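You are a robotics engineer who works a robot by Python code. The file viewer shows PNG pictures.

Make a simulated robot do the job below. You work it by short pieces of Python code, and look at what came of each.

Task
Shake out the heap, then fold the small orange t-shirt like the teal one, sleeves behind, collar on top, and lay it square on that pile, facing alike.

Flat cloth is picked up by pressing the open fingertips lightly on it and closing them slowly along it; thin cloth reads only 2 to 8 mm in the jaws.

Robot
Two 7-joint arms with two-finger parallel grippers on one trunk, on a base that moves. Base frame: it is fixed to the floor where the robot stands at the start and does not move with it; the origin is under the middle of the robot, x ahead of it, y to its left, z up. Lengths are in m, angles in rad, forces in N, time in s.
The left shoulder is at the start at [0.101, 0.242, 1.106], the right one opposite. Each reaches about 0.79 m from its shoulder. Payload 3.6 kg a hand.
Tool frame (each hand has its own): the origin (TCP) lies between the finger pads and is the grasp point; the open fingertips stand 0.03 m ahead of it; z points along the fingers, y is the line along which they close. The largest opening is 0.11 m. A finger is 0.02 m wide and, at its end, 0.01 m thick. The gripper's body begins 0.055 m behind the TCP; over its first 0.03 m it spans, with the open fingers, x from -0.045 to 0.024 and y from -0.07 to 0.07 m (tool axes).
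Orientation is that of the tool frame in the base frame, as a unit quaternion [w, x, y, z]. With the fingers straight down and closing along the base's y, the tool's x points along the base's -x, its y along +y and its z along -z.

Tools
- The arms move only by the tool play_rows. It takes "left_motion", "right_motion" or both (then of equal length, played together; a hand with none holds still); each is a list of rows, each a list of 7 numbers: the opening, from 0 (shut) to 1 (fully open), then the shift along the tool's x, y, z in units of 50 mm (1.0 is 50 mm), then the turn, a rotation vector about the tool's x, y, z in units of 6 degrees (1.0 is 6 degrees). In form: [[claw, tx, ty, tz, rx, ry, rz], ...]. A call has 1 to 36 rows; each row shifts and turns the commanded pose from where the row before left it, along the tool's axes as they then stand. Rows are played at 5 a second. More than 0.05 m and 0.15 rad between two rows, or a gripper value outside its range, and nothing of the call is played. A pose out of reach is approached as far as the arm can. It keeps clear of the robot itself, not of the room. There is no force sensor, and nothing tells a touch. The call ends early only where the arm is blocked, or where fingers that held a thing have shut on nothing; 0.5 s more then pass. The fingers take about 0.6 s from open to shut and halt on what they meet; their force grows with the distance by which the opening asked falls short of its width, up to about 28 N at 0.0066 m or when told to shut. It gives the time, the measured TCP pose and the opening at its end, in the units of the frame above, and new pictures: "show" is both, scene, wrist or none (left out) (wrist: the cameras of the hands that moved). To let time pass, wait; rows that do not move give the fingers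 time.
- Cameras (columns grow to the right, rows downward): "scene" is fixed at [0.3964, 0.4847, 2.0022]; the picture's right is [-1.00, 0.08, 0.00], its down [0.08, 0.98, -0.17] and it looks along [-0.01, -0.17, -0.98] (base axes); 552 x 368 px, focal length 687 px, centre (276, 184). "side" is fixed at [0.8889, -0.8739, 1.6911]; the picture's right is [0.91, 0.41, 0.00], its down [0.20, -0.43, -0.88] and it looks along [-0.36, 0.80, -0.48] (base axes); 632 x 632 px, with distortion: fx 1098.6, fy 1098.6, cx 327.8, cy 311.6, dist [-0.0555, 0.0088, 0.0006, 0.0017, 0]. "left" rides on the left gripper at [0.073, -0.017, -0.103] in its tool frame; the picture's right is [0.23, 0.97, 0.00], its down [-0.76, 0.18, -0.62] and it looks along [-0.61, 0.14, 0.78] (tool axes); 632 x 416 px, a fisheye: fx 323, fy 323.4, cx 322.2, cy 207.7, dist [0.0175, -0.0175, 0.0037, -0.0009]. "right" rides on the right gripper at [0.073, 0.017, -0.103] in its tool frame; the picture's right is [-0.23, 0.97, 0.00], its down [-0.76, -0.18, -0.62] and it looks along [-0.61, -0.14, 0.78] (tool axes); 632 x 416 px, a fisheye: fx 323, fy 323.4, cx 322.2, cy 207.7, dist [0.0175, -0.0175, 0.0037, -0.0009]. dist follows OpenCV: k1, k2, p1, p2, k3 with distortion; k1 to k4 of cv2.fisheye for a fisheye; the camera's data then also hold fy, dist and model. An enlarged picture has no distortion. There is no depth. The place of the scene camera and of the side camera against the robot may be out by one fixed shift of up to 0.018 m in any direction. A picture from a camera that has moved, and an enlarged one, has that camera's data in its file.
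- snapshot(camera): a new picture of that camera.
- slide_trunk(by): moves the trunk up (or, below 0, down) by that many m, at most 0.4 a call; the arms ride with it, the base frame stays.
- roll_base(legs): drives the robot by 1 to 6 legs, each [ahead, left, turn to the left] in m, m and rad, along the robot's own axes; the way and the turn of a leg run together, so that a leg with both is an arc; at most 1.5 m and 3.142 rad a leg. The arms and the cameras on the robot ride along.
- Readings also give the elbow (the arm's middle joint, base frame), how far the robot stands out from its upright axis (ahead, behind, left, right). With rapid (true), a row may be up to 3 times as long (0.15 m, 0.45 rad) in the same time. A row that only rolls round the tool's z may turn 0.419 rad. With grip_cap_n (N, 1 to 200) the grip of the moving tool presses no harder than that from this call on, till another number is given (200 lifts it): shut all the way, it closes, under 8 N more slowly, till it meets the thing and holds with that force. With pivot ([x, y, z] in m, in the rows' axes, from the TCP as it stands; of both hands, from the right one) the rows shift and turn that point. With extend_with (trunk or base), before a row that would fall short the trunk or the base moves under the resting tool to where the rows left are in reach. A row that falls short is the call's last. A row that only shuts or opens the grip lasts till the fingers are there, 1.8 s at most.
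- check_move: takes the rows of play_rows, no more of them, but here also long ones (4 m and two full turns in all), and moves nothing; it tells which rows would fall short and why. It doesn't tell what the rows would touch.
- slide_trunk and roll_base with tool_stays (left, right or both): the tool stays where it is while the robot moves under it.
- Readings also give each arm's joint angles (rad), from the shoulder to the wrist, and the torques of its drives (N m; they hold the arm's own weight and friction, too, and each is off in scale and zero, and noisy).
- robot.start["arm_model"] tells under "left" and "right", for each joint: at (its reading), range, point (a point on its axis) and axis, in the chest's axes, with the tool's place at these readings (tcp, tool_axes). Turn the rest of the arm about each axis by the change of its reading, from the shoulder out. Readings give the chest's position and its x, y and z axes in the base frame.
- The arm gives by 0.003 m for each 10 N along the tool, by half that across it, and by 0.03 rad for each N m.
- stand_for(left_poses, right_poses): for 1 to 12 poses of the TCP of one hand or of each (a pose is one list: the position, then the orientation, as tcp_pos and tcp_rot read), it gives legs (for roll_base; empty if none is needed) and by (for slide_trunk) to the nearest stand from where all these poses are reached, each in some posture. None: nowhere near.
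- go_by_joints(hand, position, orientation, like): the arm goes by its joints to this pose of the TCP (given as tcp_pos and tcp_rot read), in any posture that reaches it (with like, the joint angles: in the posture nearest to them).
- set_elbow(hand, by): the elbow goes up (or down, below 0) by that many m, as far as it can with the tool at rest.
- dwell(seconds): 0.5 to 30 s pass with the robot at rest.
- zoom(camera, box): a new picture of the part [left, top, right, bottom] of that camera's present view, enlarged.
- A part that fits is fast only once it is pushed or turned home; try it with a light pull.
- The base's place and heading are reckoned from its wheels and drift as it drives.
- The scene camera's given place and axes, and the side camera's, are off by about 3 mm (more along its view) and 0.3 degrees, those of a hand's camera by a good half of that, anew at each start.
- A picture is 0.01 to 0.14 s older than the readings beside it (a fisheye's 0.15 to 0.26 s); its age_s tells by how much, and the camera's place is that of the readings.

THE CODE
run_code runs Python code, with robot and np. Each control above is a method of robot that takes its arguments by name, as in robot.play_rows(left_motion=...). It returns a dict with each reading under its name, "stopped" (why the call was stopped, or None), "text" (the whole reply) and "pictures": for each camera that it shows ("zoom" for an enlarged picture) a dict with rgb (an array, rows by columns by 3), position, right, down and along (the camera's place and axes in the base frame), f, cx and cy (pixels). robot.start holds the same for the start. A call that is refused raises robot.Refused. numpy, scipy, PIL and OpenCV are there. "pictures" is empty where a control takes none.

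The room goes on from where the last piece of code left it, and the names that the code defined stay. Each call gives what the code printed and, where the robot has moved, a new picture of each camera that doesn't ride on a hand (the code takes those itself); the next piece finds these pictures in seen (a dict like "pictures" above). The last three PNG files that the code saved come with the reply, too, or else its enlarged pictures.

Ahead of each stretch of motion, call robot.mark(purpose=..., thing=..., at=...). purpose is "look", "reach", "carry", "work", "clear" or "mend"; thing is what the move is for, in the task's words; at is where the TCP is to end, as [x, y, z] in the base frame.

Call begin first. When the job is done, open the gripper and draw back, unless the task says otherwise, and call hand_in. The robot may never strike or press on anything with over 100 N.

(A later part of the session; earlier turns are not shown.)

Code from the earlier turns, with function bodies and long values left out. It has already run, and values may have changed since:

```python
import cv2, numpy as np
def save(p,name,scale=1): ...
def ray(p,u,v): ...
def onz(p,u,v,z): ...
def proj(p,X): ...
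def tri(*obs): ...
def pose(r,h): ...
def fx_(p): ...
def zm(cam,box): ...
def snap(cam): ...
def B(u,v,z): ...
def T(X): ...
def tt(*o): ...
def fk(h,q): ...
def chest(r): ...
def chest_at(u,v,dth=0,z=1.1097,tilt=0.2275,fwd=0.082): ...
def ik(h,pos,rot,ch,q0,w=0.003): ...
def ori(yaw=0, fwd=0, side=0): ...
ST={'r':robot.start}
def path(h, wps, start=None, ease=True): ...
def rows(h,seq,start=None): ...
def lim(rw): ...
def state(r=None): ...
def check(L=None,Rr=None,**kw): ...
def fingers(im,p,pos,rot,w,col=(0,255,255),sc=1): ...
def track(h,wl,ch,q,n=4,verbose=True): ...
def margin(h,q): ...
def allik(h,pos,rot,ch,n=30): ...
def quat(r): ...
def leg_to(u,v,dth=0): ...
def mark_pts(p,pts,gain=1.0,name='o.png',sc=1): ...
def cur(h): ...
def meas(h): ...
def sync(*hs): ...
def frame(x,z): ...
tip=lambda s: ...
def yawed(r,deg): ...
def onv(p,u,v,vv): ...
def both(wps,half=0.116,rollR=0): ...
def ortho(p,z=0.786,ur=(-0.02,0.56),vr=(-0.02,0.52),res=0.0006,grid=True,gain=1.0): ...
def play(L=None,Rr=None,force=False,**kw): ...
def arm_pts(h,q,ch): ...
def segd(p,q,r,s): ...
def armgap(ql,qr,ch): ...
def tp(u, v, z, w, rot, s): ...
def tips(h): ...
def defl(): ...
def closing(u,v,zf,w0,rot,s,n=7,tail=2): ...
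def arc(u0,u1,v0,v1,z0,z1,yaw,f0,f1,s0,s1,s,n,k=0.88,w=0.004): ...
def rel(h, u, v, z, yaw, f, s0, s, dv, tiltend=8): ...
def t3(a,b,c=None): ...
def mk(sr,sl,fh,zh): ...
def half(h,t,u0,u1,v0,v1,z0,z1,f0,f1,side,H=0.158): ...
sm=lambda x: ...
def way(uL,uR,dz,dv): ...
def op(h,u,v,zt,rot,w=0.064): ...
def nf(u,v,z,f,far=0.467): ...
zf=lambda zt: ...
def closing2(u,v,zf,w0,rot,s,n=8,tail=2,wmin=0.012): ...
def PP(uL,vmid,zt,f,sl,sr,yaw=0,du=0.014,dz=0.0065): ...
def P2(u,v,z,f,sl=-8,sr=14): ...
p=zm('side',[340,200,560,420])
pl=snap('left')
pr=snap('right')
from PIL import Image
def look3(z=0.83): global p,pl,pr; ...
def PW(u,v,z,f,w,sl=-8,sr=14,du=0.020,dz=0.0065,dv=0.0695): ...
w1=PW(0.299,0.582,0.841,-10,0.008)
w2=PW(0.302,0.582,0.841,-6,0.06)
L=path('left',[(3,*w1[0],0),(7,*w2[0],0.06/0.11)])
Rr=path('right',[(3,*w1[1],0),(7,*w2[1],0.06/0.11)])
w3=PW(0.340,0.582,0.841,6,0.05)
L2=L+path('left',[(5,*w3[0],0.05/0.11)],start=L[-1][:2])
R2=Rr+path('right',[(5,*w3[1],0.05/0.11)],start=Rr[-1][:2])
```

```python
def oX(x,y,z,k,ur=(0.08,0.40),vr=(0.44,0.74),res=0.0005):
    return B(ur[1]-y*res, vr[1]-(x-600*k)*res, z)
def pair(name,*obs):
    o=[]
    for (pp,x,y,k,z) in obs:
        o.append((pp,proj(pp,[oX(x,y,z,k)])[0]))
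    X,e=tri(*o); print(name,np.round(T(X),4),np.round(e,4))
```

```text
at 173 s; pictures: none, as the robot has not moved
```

```python
def pair(name,*obs):
    o=[]
    for (pp,x,y,k,z) in obs:
        o.append((pp,*proj(pp,[oX(x,y,z,k)])[0]))
    X,e=tri(*o); print(name,np.round(T(X),4),np.round(e,4))
zs=0.835; zr=0.841
pair('kite left',(p,1359,274,2,zs),(pr,839,311,1,zr))
pair('kite centre',(p,1459,281,2,zs),(pr,904,298,1,zr))
pair('kite right',(p,1541,280,2,zs),(pr,991,297,1,zr))
pair('kite top',(p,1456,229,2,zs),(pr,930,245,1,zr))
pair('kite bottom',(p,1434,398,2,zs),(pr,887,426,1,zr))
pair('kite bottom L',(p,1434,398,2,zs),(pl,344,432,0,zs))
pair('tail end',(pl,345,532,0,zs),(pr,864,523,1,zr))
pair('collar R tip',(p,1553,83,2,zs),(pr,991,83,1,zr))
pair('hem R corner',(p,1708,117,2,zs),(pr,1066,101,1,zr))
print(tips('left'),tips('right')); defl()
q=zm('side',[380,250,530,350]); save(q,'a.png',1.5)
```

```text
kite left [0.2623 0.6117 0.8597] [0.0005 0.0005]
kite centre [0.2587 0.5857 0.8485] [0.0009 0.0009]
kite right [0.2593 0.5446 0.8487] [0.0008 0.0008]
kite top [0.2854 0.5734 0.854 ] [0.001 0.001]
kite bottom [0.2014 0.593  0.8511] [0.0008 0.0008]
kite bottom L [0.2022 0.5903 0.8514] [0.0003 0.0003]
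tail end [0.1707 0.6008 0.8599] [0.0007 0.0007]
collar R tip [0.3582 0.5448 0.8447] [0.0009 0.0009]
hem R corner [0.3442 0.5026 0.8255] [0.0018 0.0018]
[array([0.3024, 0.6605, 0.8414]), array([0.3695, 0.6598, 0.8344])] [array([0.3222, 0.5045, 0.8477]), array([0.3893, 0.5062, 0.8407])]
left meas-cmd [0.0002 0.0002 0.0004] tips [array([0.3024, 0.6605, 0.8414]), array([0.3695, 0.6598, 0.8344])]
right meas-cmd [0.0001 0.0007 0.0001] tips [array([0.3222, 0.5045, 0.8477]), array([0.3893, 0.5062, 0.8407])]
at 173 s; pictures: a.png
```

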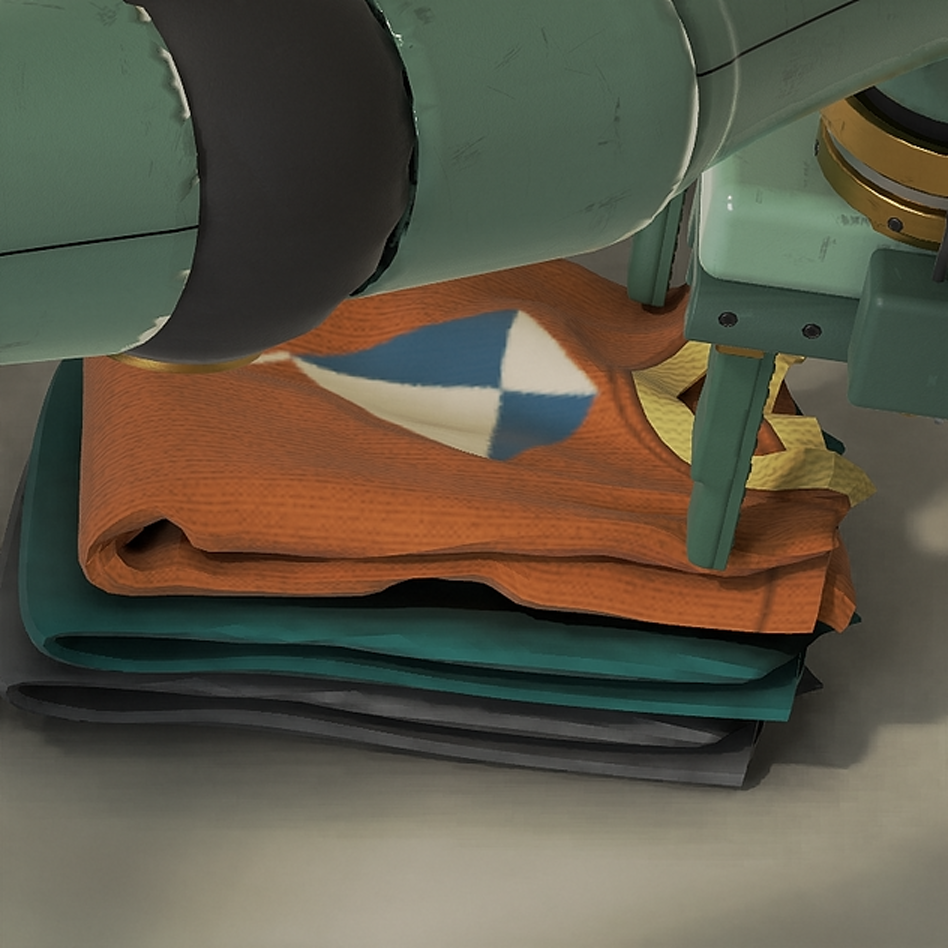

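```python
w1=PW(0.303,0.582,0.872,-3,0.06); w2=PW(0.215,0.582,0.925,0,0.06)
c=0.06/0.11
L=path('left',[(2,*w1[0],c),(7,*w2[0],c)]); Rr=path('right',[(2,*w1[1],c),(7,*w2[1],c)])
print([np.round(T(x[0]),3) for x in L])
robot.mark(purpose='clear',thing='small orange t-shirt',at=[float(x) for x in w2[1][0]])
r=play(L,Rr)
look3(0.845)
```

```text
[array([0.335, 0.655, 0.882]), array([0.335, 0.655, 0.901]), array([0.325, 0.656, 0.916]), array([0.303, 0.656, 0.93 ]), array([0.276, 0.656, 0.943]), array([0.254, 0.656, 0.952]), array([0.245, 0.656, 0.956])]
t 174.5 stopped None
left [0.2451 0.6561 0.9559] z [-0.0021 -0.1381 -0.9904] y [ 1.      0.0003 -0.0021] w 0.0595 elbow [-0.0305  0.7714  1.162 ] q [2.066, 0.745, -1.85, 1.494, 2.431, -1.728, -0.644]
right [0.2649 0.5055 0.9634] z [ 0.0002  0.2427 -0.9701] y [1.     0.0048 0.0014] w 0.0595 elbow [0.2288 0.1722 1.136 ] q [1.902, 0.01, -1.571, 1.255, -1.955, 1.625, -0.515]
at 174 s; pictures: scene, side, a.png, lr.png, o.png
```

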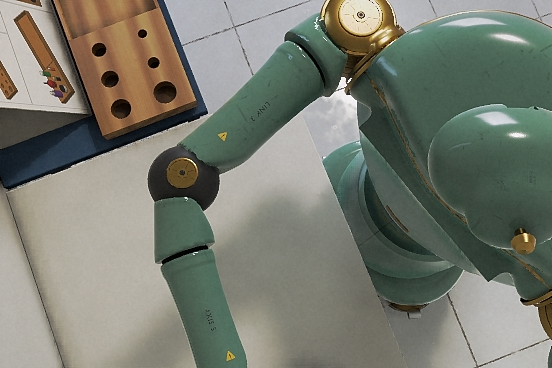

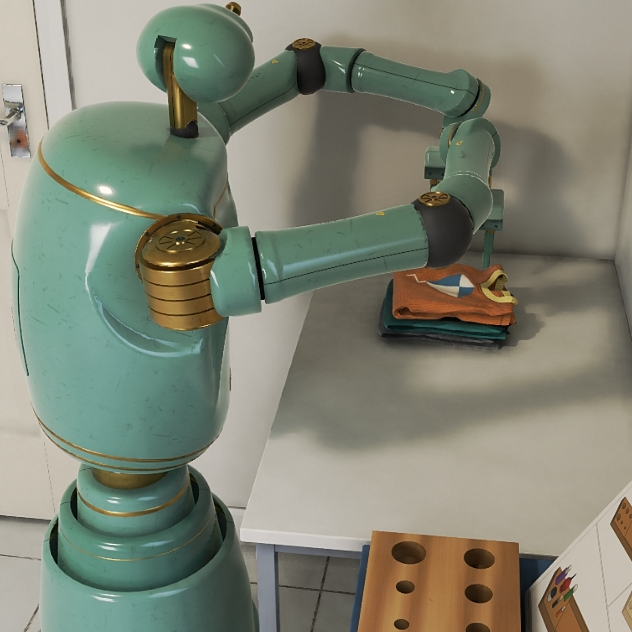

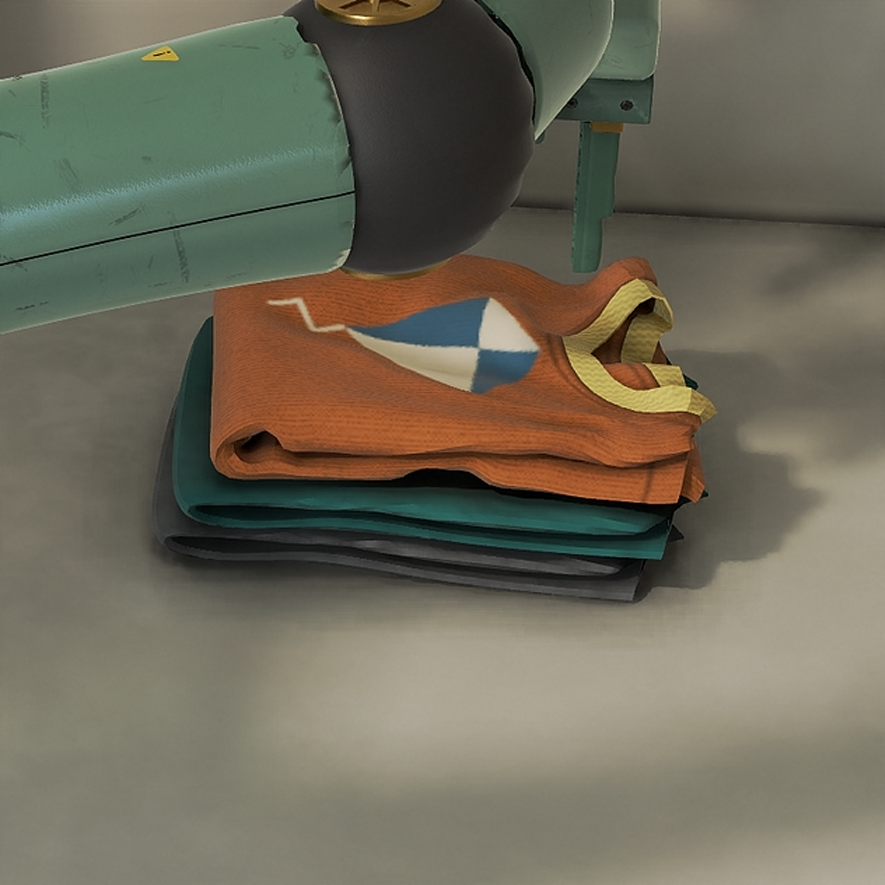

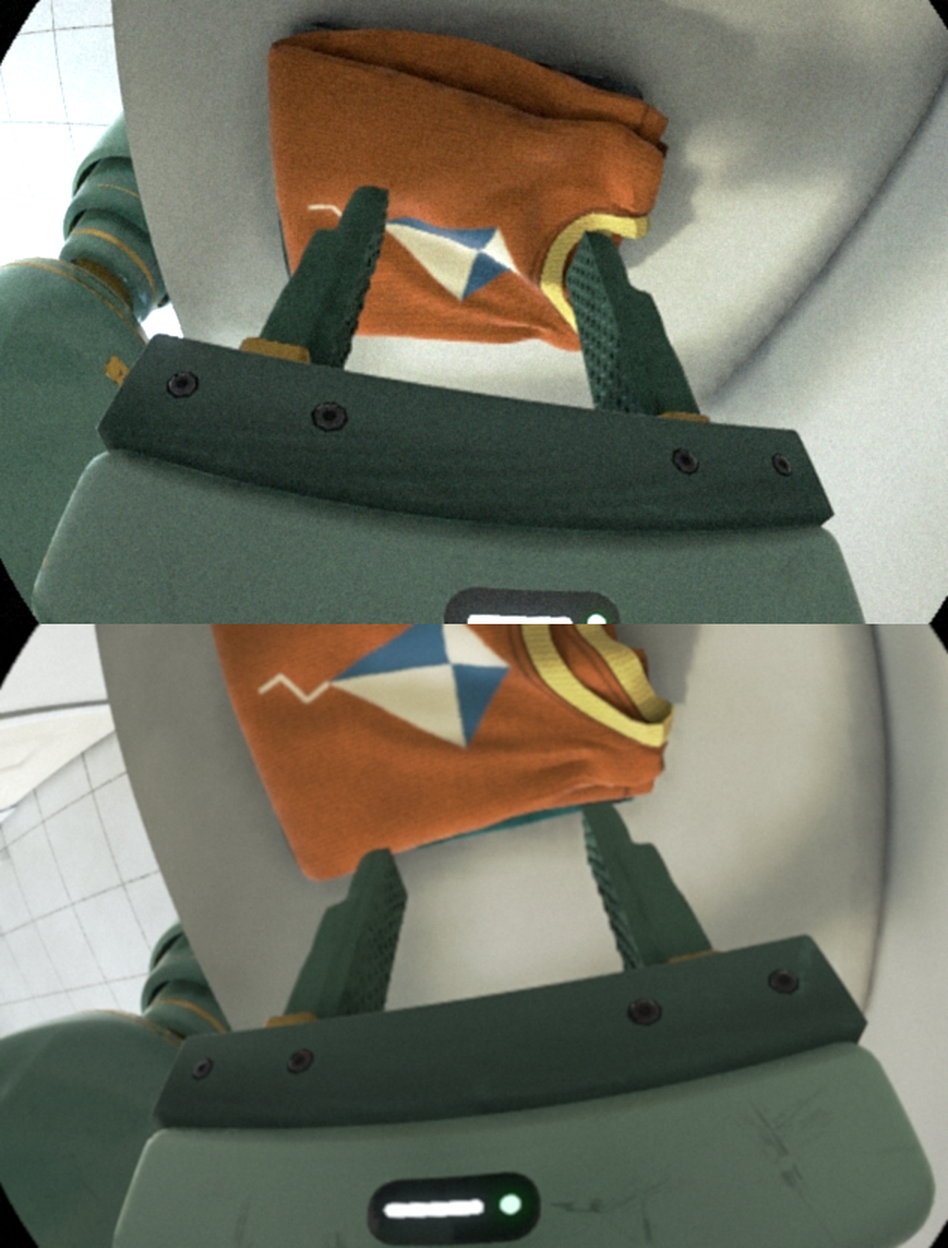

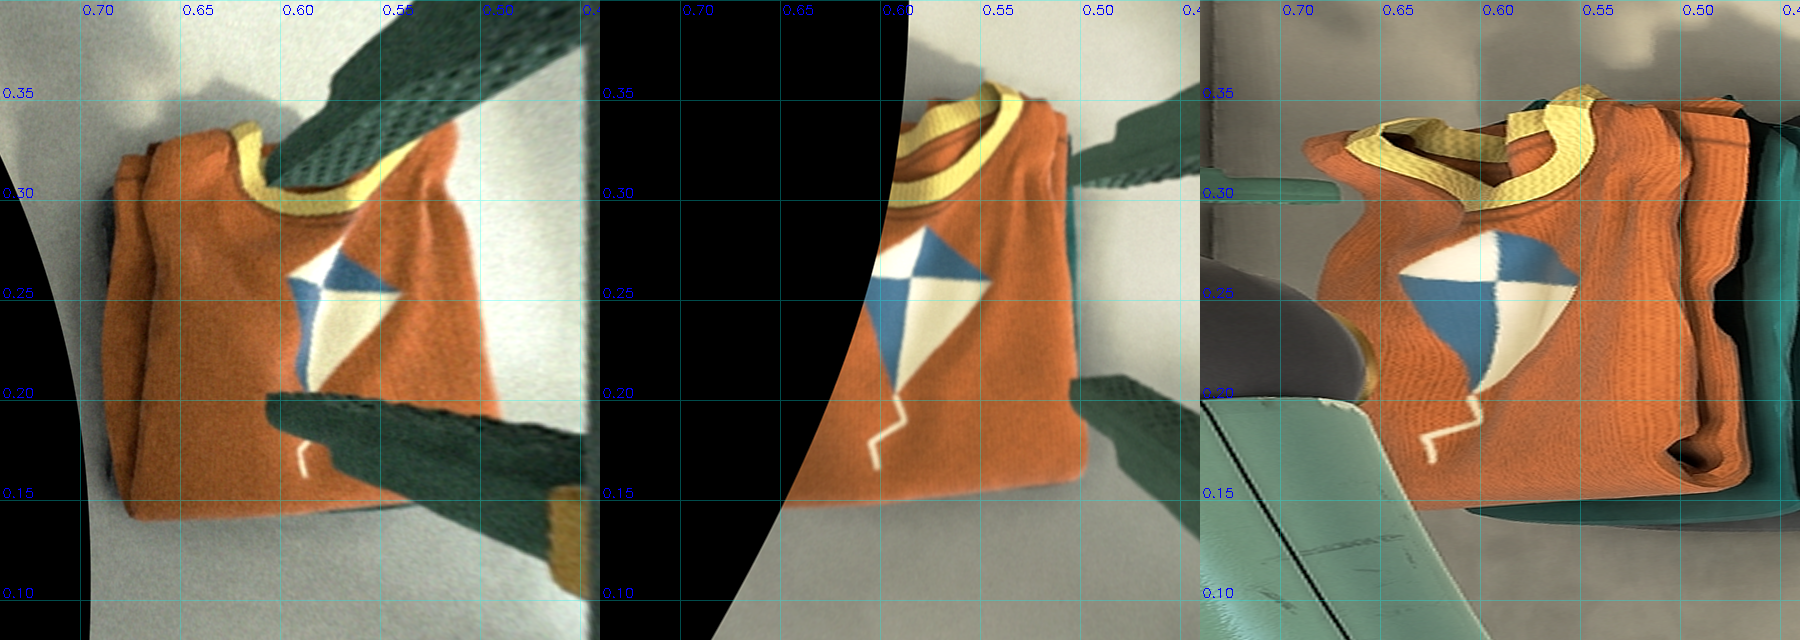

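```python
zs=0.845; zr=0.851
pair('collar L tip',(p,1412,118,2,zs),(pl,256,124,0,zs))
pair('collar L shoulder seam',(p,1347,143,2,zs),(pl,230,132,0,zs))
pair('kite left',(p,1398,275,2,zs),(pl,287,278,0,zs))
pair('kite c',(p,1497,282,2,zs),(pl,321,290,0,zs))
pair('kite r',(p,1578,286,2,zs),(pl,403,293,0,zs))
pair('tail',(p,1433,462,2,zs),(pl,305,477,0,zs))
q=zm('side',[440,245,530,315]); save(q,'a.png',1.5)
q2=zm('left',[150,0,480,250]); q2b=dict(q2); q2b['rgb']=np.clip(q2['rgb']*2.0,0,255).astype(np.uint8); save(q2b,'b.png',1.5)
```

```text
collar L tip [0.3374 0.6164 0.8524] [0.003 0.003]
collar L shoulder seam [0.3265 0.634  0.8607] [0.0006 0.0006]
kite left [0.2604 0.608  0.8611] [0.0019 0.0019]
kite c [0.2567 0.5828 0.8493] [0.0022 0.0022]
kite r [0.255  0.5427 0.8492] [0.002 0.002]
tail [0.1682 0.598  0.8585] [0.0021 0.0021]
at 174 s; pictures: a.png, b.png
```

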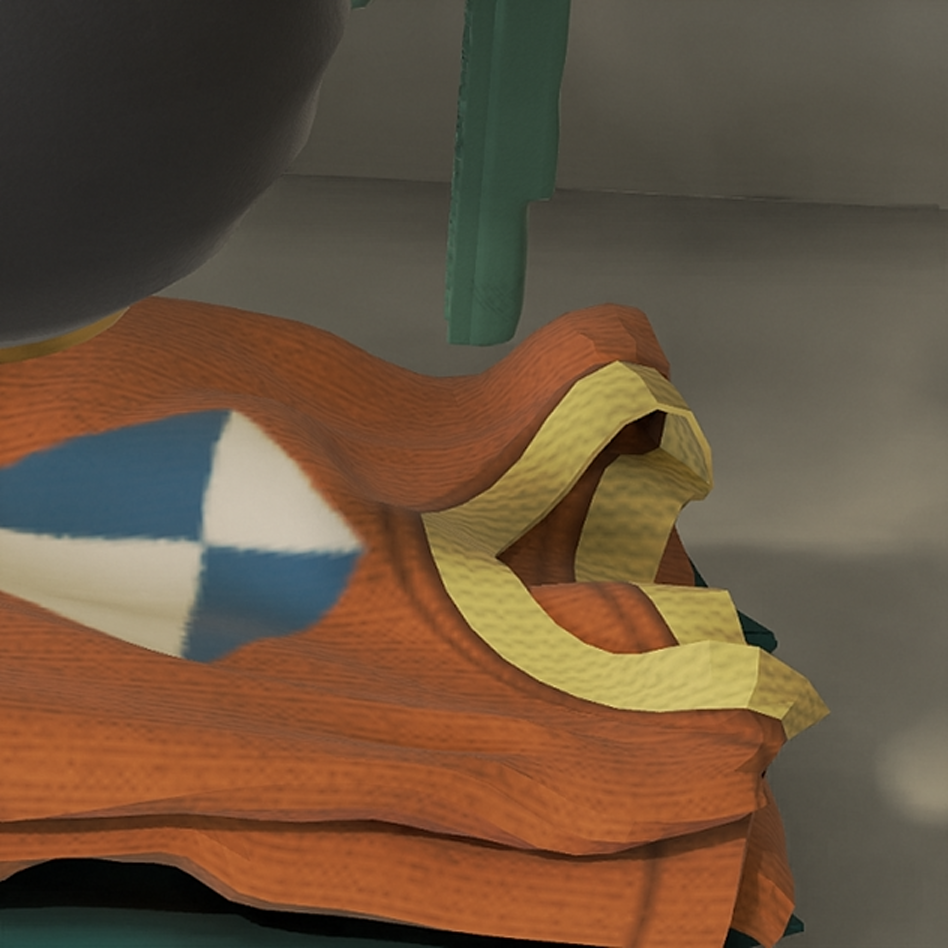

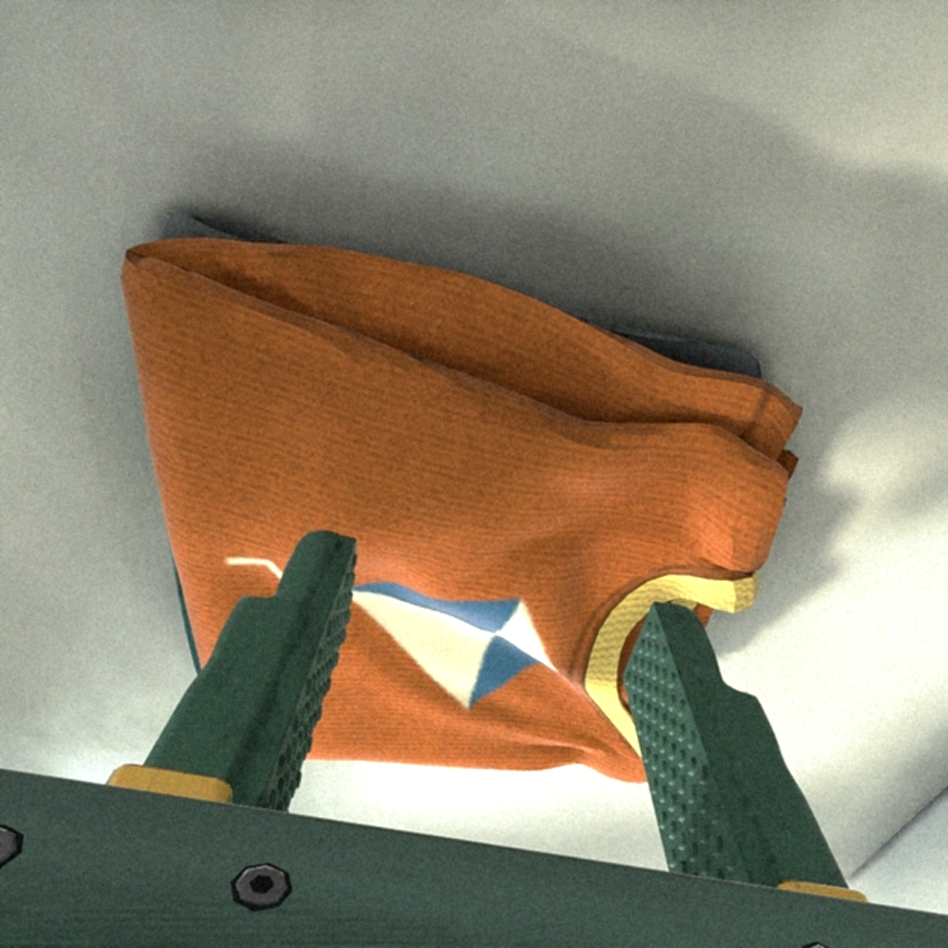

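```python
rl=ori(-83,0,-8)
a1=tp(0.230,0.622,0.876,0.088,rl,-1); a2=tp(0.230,0.622,0.832,0.098,rl,-1); a3=tp(0.228,0.622,0.875,0.10,rl,-1)
rl2=ori(-88,0,-8); a4=tp(0.205,0.630,0.965,0.11,rl2,-1)
L=path('left',[(4,a1,rl,0.088/0.11),(8,a2,rl,0.098/0.11),(10,a2,rl,0.098/0.11),(13,a3,rl,0.10/0.11),(17,a4,rl2,1.0)])
rr=ori(-75,0,10); b1=B(0.13,0.36,1.03)
Rr=path('right',[(9,b1,rr,1.0),(17,b1,rr,1.0)])
check(L,Rr)
ch=chest(ST['r'])
print([k for k in ST['r'].keys()])
```

```text
L 17 (np.float64(0.0307), np.float64(0.035))
R 17 (np.float64(0.0348), np.float64(0.035))
every row is in reach
['stopped', 'text', 'time', 'left_tcp_pos', 'left_tcp_rot', 'left_gripper_width', 'left_joint angles', 'left_joint torques', 'left_elbow', 'right_tcp_pos', 'right_tcp_rot', 'right_gripper_width', 'right_joint angles', 'right_joint torques', 'right_elbow', "left joints allow a turn about the tool's z of", "right joints allow a turn about the tool's z of", 'trunk travel left (down, up)', 'robot x, y, heading', 'stands out', 'chest position', 'chest axes', 'pictures']
at 174 s; pictures: scene, side
```

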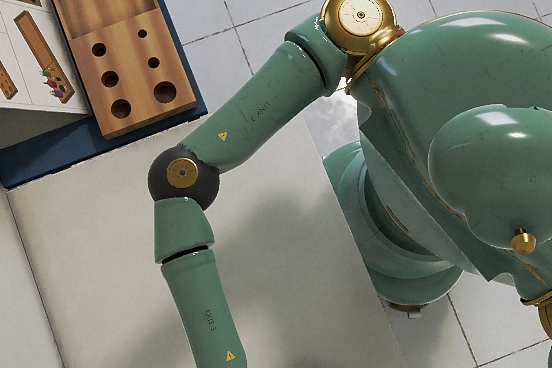

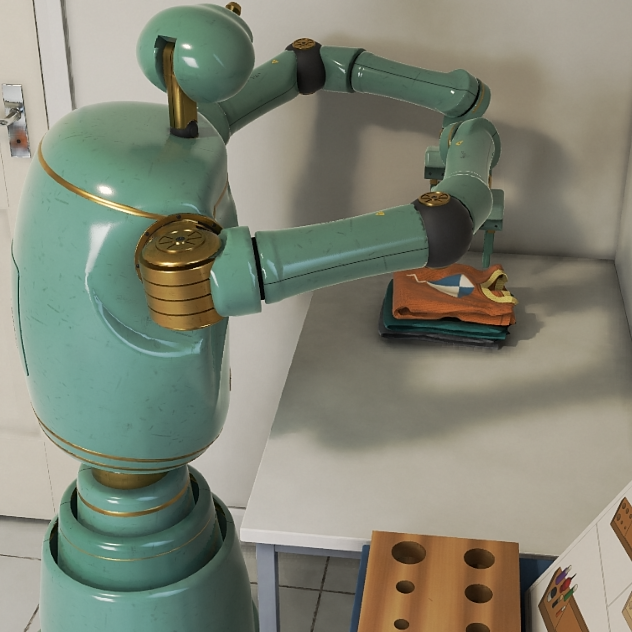

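```python
def elb(h,seq):
    q=np.array(ST['r'][h+'_joint angles'])
    for i,(pos,rot,c) in enumerate(seq):
        q,e1,e2,el=ik(h,pos,rot,ch,q,w=0.002)
        if i%2==0: print(h,i,np.round(T(pos),3),'el',np.round(el,3),np.round(T(el),3),round(e1,4),np.round(q,2))
elb('left',L); elb('right',Rr[:9])
```

```text
left 0 [0.249 0.652 0.95 ] el [-0.025  0.768  1.159] [-0.144  0.736  1.159] 0.0 [ 2.05  0.73 -1.85  1.48  2.42 -1.71 -0.63]
left 2 [0.268 0.635 0.921] el [-0.004  0.754  1.146] [-0.128  0.716  1.146] 0.0 [ 1.99  0.65 -1.86  1.42  2.37 -1.63 -0.59]
left 4 [0.276 0.632 0.893] el [0.005 0.748 1.132] [-0.121  0.708  1.132] 0.0 [ 1.94  0.62 -1.87  1.38  2.32 -1.57 -0.59]
left 6 [0.278 0.632 0.867] el [0.009 0.745 1.118] [-0.117  0.704  1.118] 0.0 [ 1.88  0.61 -1.87  1.35  2.28 -1.53 -0.62]
left 8 [0.279 0.632 0.862] el [0.01  0.745 1.115] [-0.117  0.704  1.115] 0.0 [ 1.87  0.6  -1.87  1.34  2.27 -1.52 -0.63]
left 10 [0.279 0.632 0.869] el [0.009 0.745 1.119] [-0.117  0.704  1.119] 0.0 [ 1.89  0.61 -1.87  1.35  2.28 -1.53 -0.62]
left 12 [0.278 0.632 0.905] el [0.006 0.747 1.138] [-0.121  0.707  1.138] 0.0 [ 1.96  0.61 -1.87  1.37  2.35 -1.6  -0.58]
left 14 [0.268 0.634 0.959] el [-0.006  0.751  1.165] [-0.13   0.714  1.165] 0.0 [ 2.06  0.64 -1.86  1.4   2.45 -1.72 -0.57]
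left 16 [0.26  0.636 0.996] el [-0.015  0.753  1.183] [-0.138  0.719  1.183] 0.0 [ 2.14  0.66 -1.85  1.42  2.53 -1.8  -0.56]
right 0 [0.26  0.5   0.965] el [0.23  0.168 1.137] [-0.075  0.087  1.137] 0.0 [ 1.91  0.03 -1.57  1.29 -1.95  1.63 -0.51]
right 2 [0.23  0.468 0.98 ] el [0.239 0.136 1.149] [-0.076  0.054  1.149] 0.0 [ 1.94  0.13 -1.55  1.53 -1.96  1.66 -0.44]
right 4 [0.186 0.421 1.002] el [0.244 0.098 1.166] [-0.083  0.017  1.166] 0.0 [ 2.    0.25 -1.51  1.81 -1.94  1.71 -0.35]
right 6 [0.147 0.378 1.022] el [0.243 0.07  1.18 ] [-0.091 -0.01   1.18 ] 0.0 [ 2.04  0.34 -1.46  2.02 -1.91  1.76 -0.31]
right 8 [0.13 0.36 1.03] el [0.241 0.061 1.189] [-0.096 -0.018  1.189] 0.0 [ 2.07  0.36 -1.44  2.1  -1.88  1.79 -0.33]
at 174 s; pictures: none, as the robot has not moved
```

```python
robot.mark(purpose='work',thing='small orange t-shirt',at=[float(x) for x in a2])
r=play(L,Rr)
def look2(z=0.845):
    global p,pl
    p=zm('side',[360,220,540,380]); save(p,'a.png',1.4)
    pl=snap('left')
    q2=zm('left',[150,0,480,250]); q2b=dict(q2); q2b['rgb']=np.clip(q2['rgb']*2.0,0,255).astype(np.uint8); save(q2b,'b.png',1.4)
    a=ortho(pl,z,(0.08,0.40),(0.44,0.74),0.0005,gain=2.0)
    c=ortho(p,z,(0.08,0.40),(0.44,0.74),0.0005,gain=1.3)
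    Image.fromarray(np.hstack([a,c])).save('o.png')
look2()
```

```text
t 178.5 stopped None
left [0.2605 0.6362 0.9962] z [ 0.0017 -0.1396 -0.9902] y [ 0.9993  0.0375 -0.0036] w 0.11 elbow [-0.0159  0.7533  1.1841] q [2.14, 0.663, -1.85, 1.422, 2.534, -1.798, -0.564]
right [0.1299 0.3601 1.0299] z [ 0.0003  0.1747 -0.9846] y [0.9661 0.2542 0.0454] w 0.1096 elbow [0.2408 0.0609 1.191 ] q [2.08, 0.365, -1.445, 2.098, -1.868, 1.78, -0.321]
at 178 s; pictures: scene, side, a.png, b.png, o.png
```

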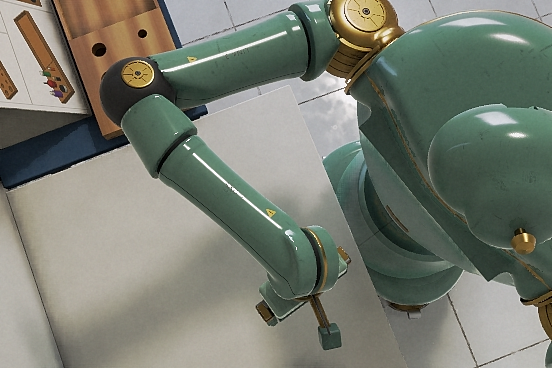

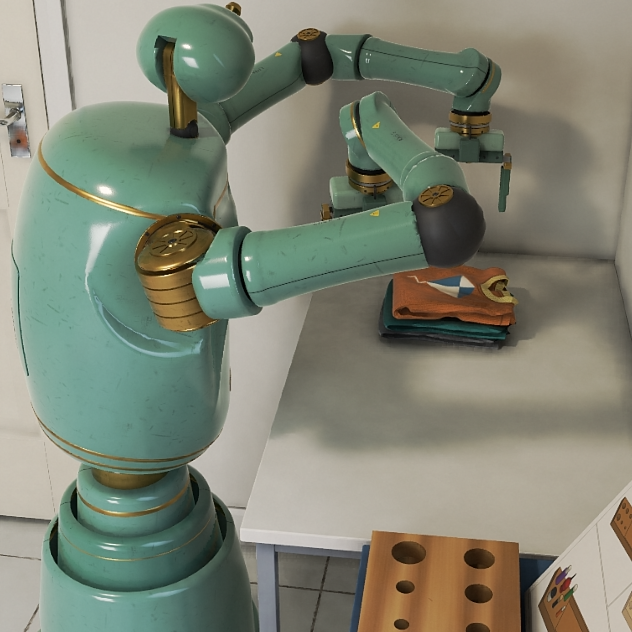

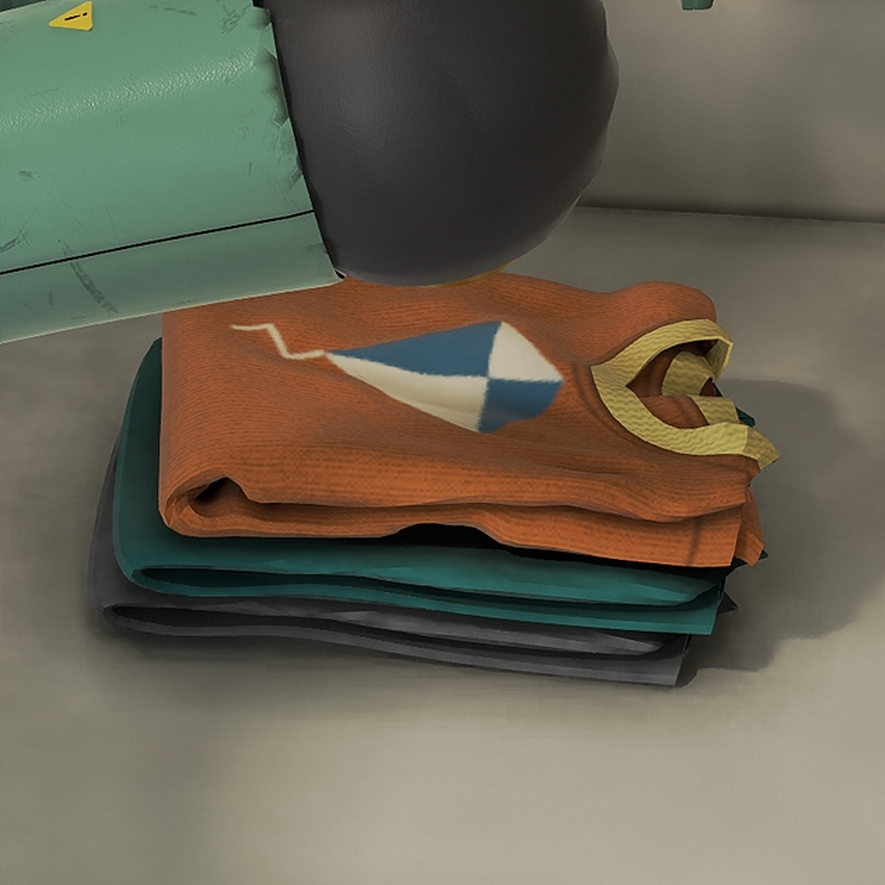

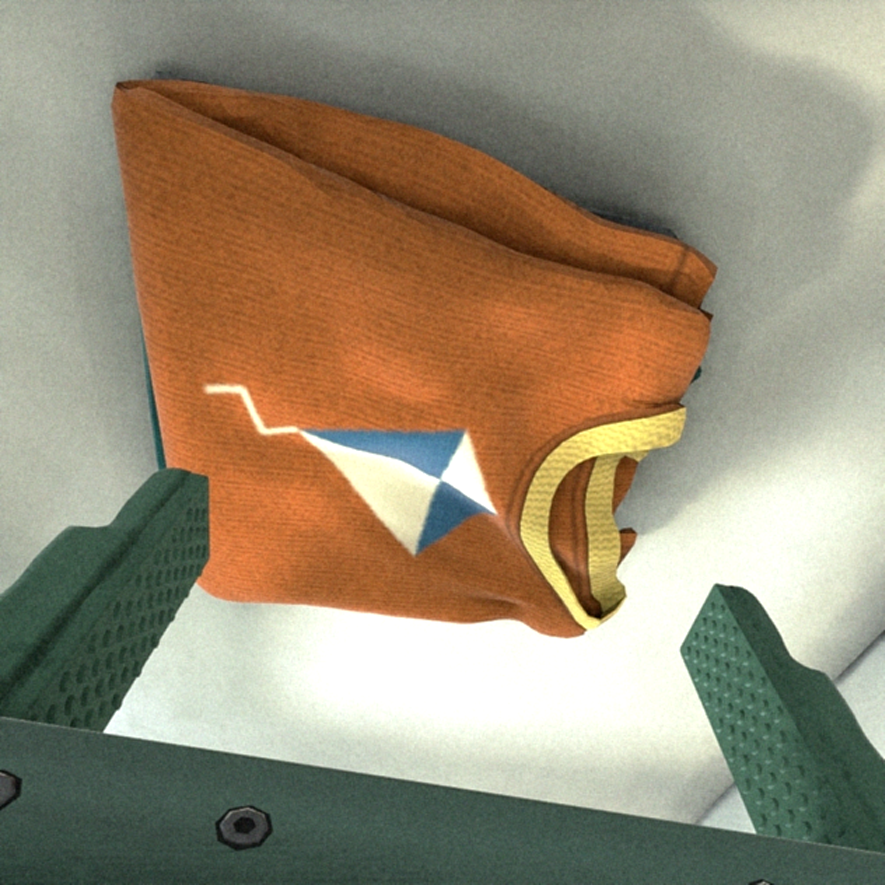

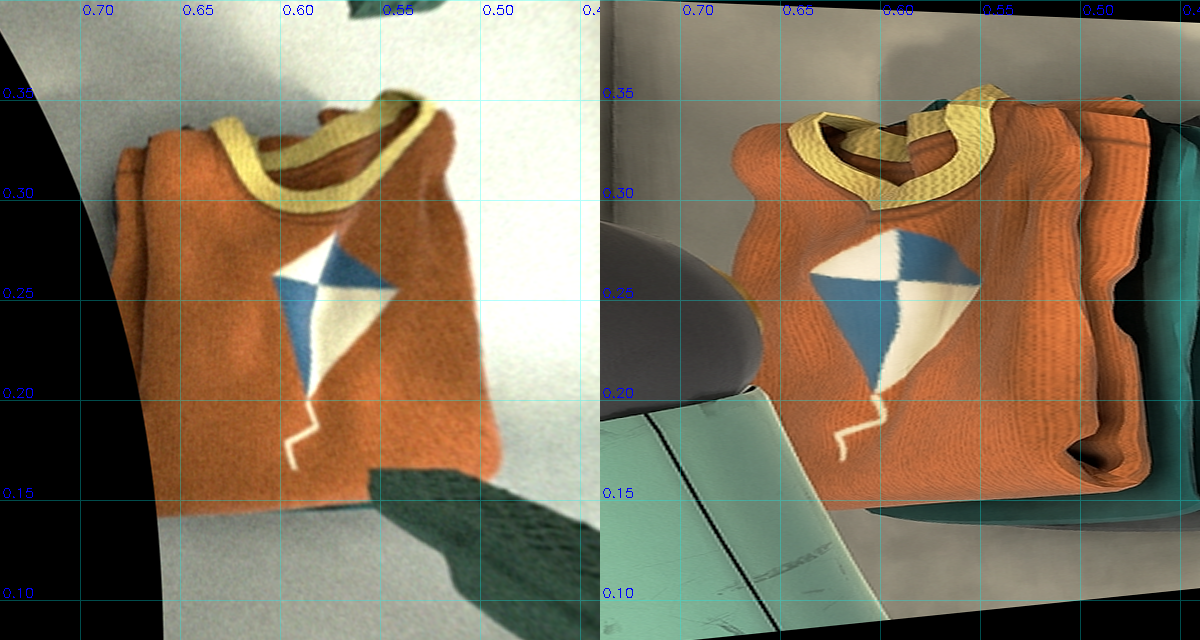

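```python
ch=chest(ST['r'])
e=B(0.185,0.575,1.07); re_=ori(-88,0,-6)
L=path('left',[(5,e,re_,1.0)])
q=np.array(ST['r']['left_joint angles']); mx=0
for pos,rot,c in L:
    q,e1,e2,el=ik('left',pos,rot,ch,q,w=0.002); mx=max(mx,el[1])
print('elbow max v',mx)
assert mx<0.785
robot.mark(purpose='clear',thing='small orange t-shirt',at=[float(x) for x in e])
r=play(L,None)
s0=robot.start['pictures']; s1=robot.snapshot(camera='side')['pictures']['side']; c1=robot.snapshot(camera='scene')['pictures']['scene']
Image.fromarray(np.hstack([s0['side']['rgb'],s1['rgb']])).save('cmp1.png')
Image.fromarray(np.hstack([s0['scene']['rgb'],c1['rgb']])).save('cmp2.png')
pl=snap('left'); p=zm('side',[360,220,540,380])
a=ortho(pl,0.84,(0.08,0.40),(0.44,0.74),0.0005,gain=1.8)
c=ortho(fx_(s0['side']),0.815,(0.08,0.40),(0.44,0.74),0.0005,gain=1.3)
Image.fromarray(np.hstack([a,c])).save('o.png')
```

```text
elbow max v 0.7584057648503518
t 179.9 stopped None
left [0.1853 0.5759 1.0703] z [ 0.0031 -0.1058 -0.9944] y [ 0.9994  0.0344 -0.0005] w 0.11 elbow [-0.0559  0.7562  1.2409] q [2.402, 0.719, -1.878, 1.768, 2.688, -1.843, -0.274]
right [0.1298 0.3601 1.03  ] z [ 0.0003  0.1747 -0.9846] y [0.9661 0.2542 0.0454] w 0.1096 elbow [0.2408 0.0609 1.191 ] q [2.077, 0.365, -1.447, 2.098, -1.868, 1.778, -0.321]
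at 180 s; pictures: scene, side, cmp1.png, cmp2.png, o.png
```

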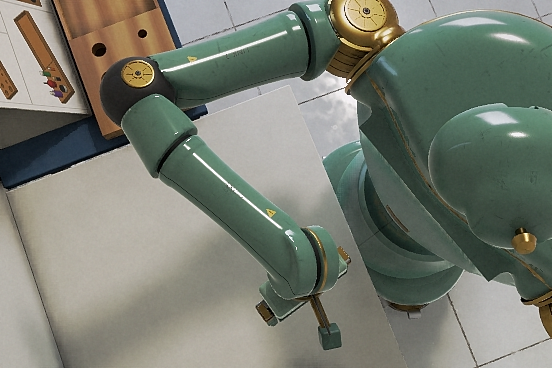

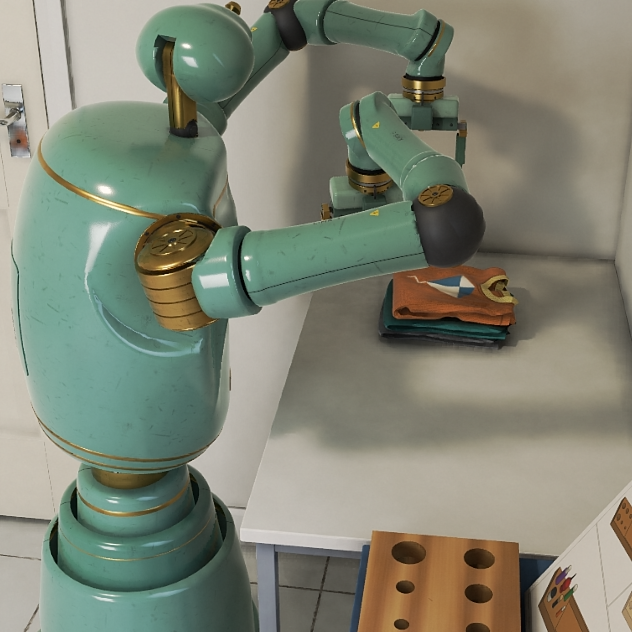

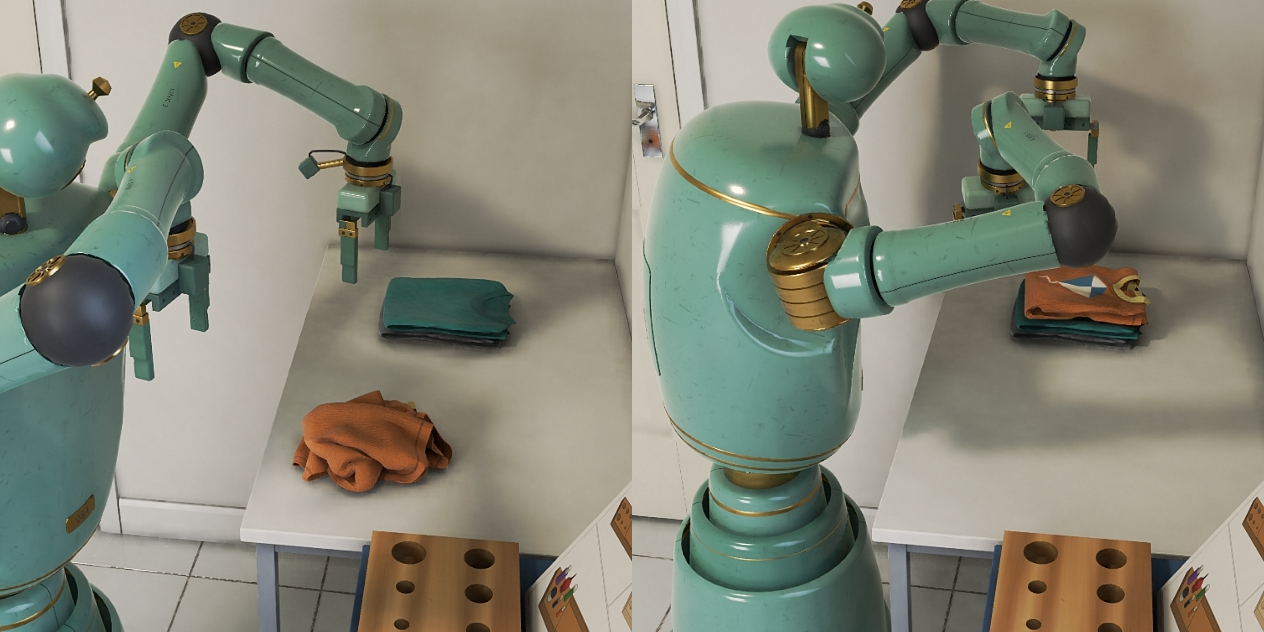

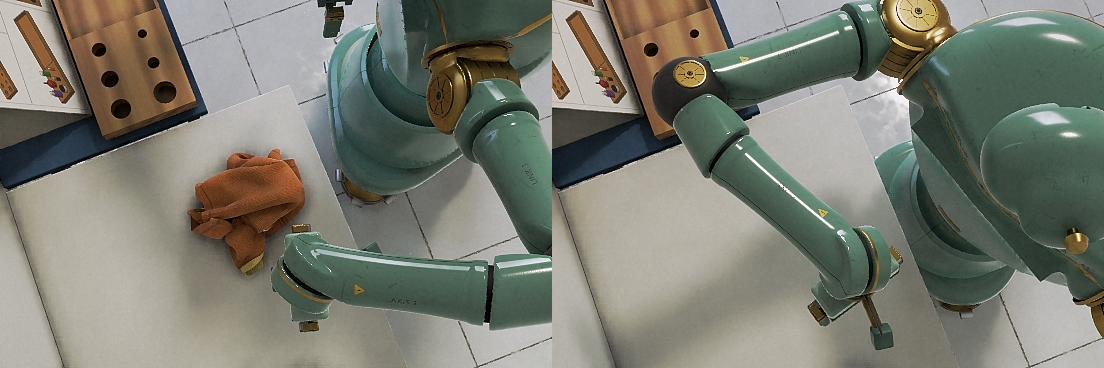

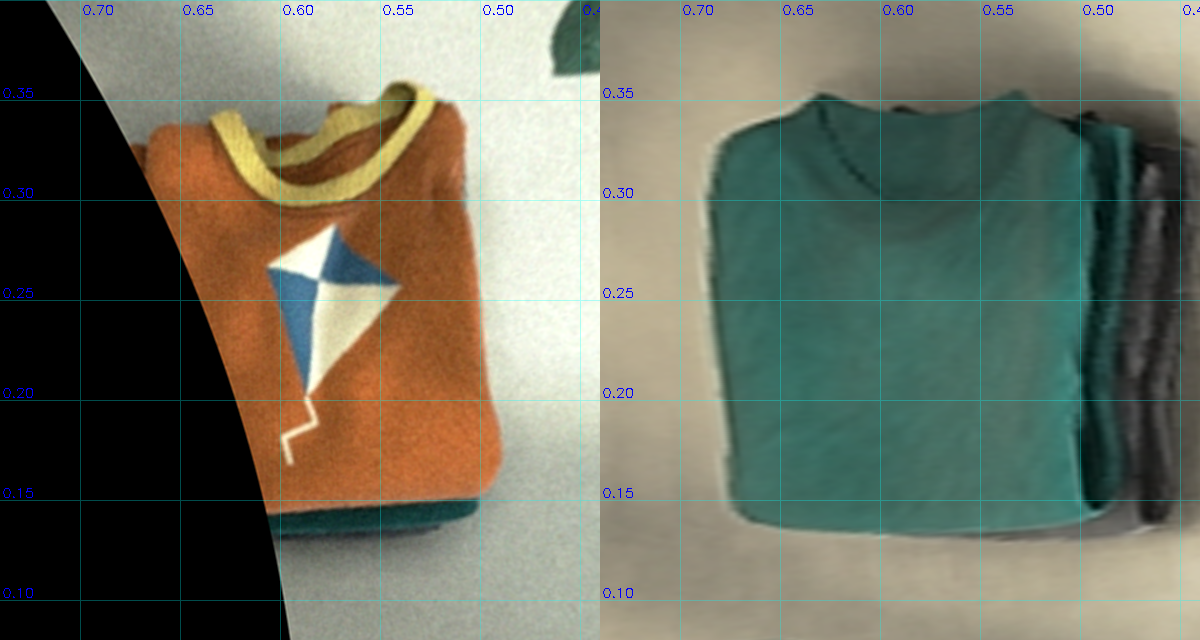

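Request:
hand_in()

```text
Handed in.
```

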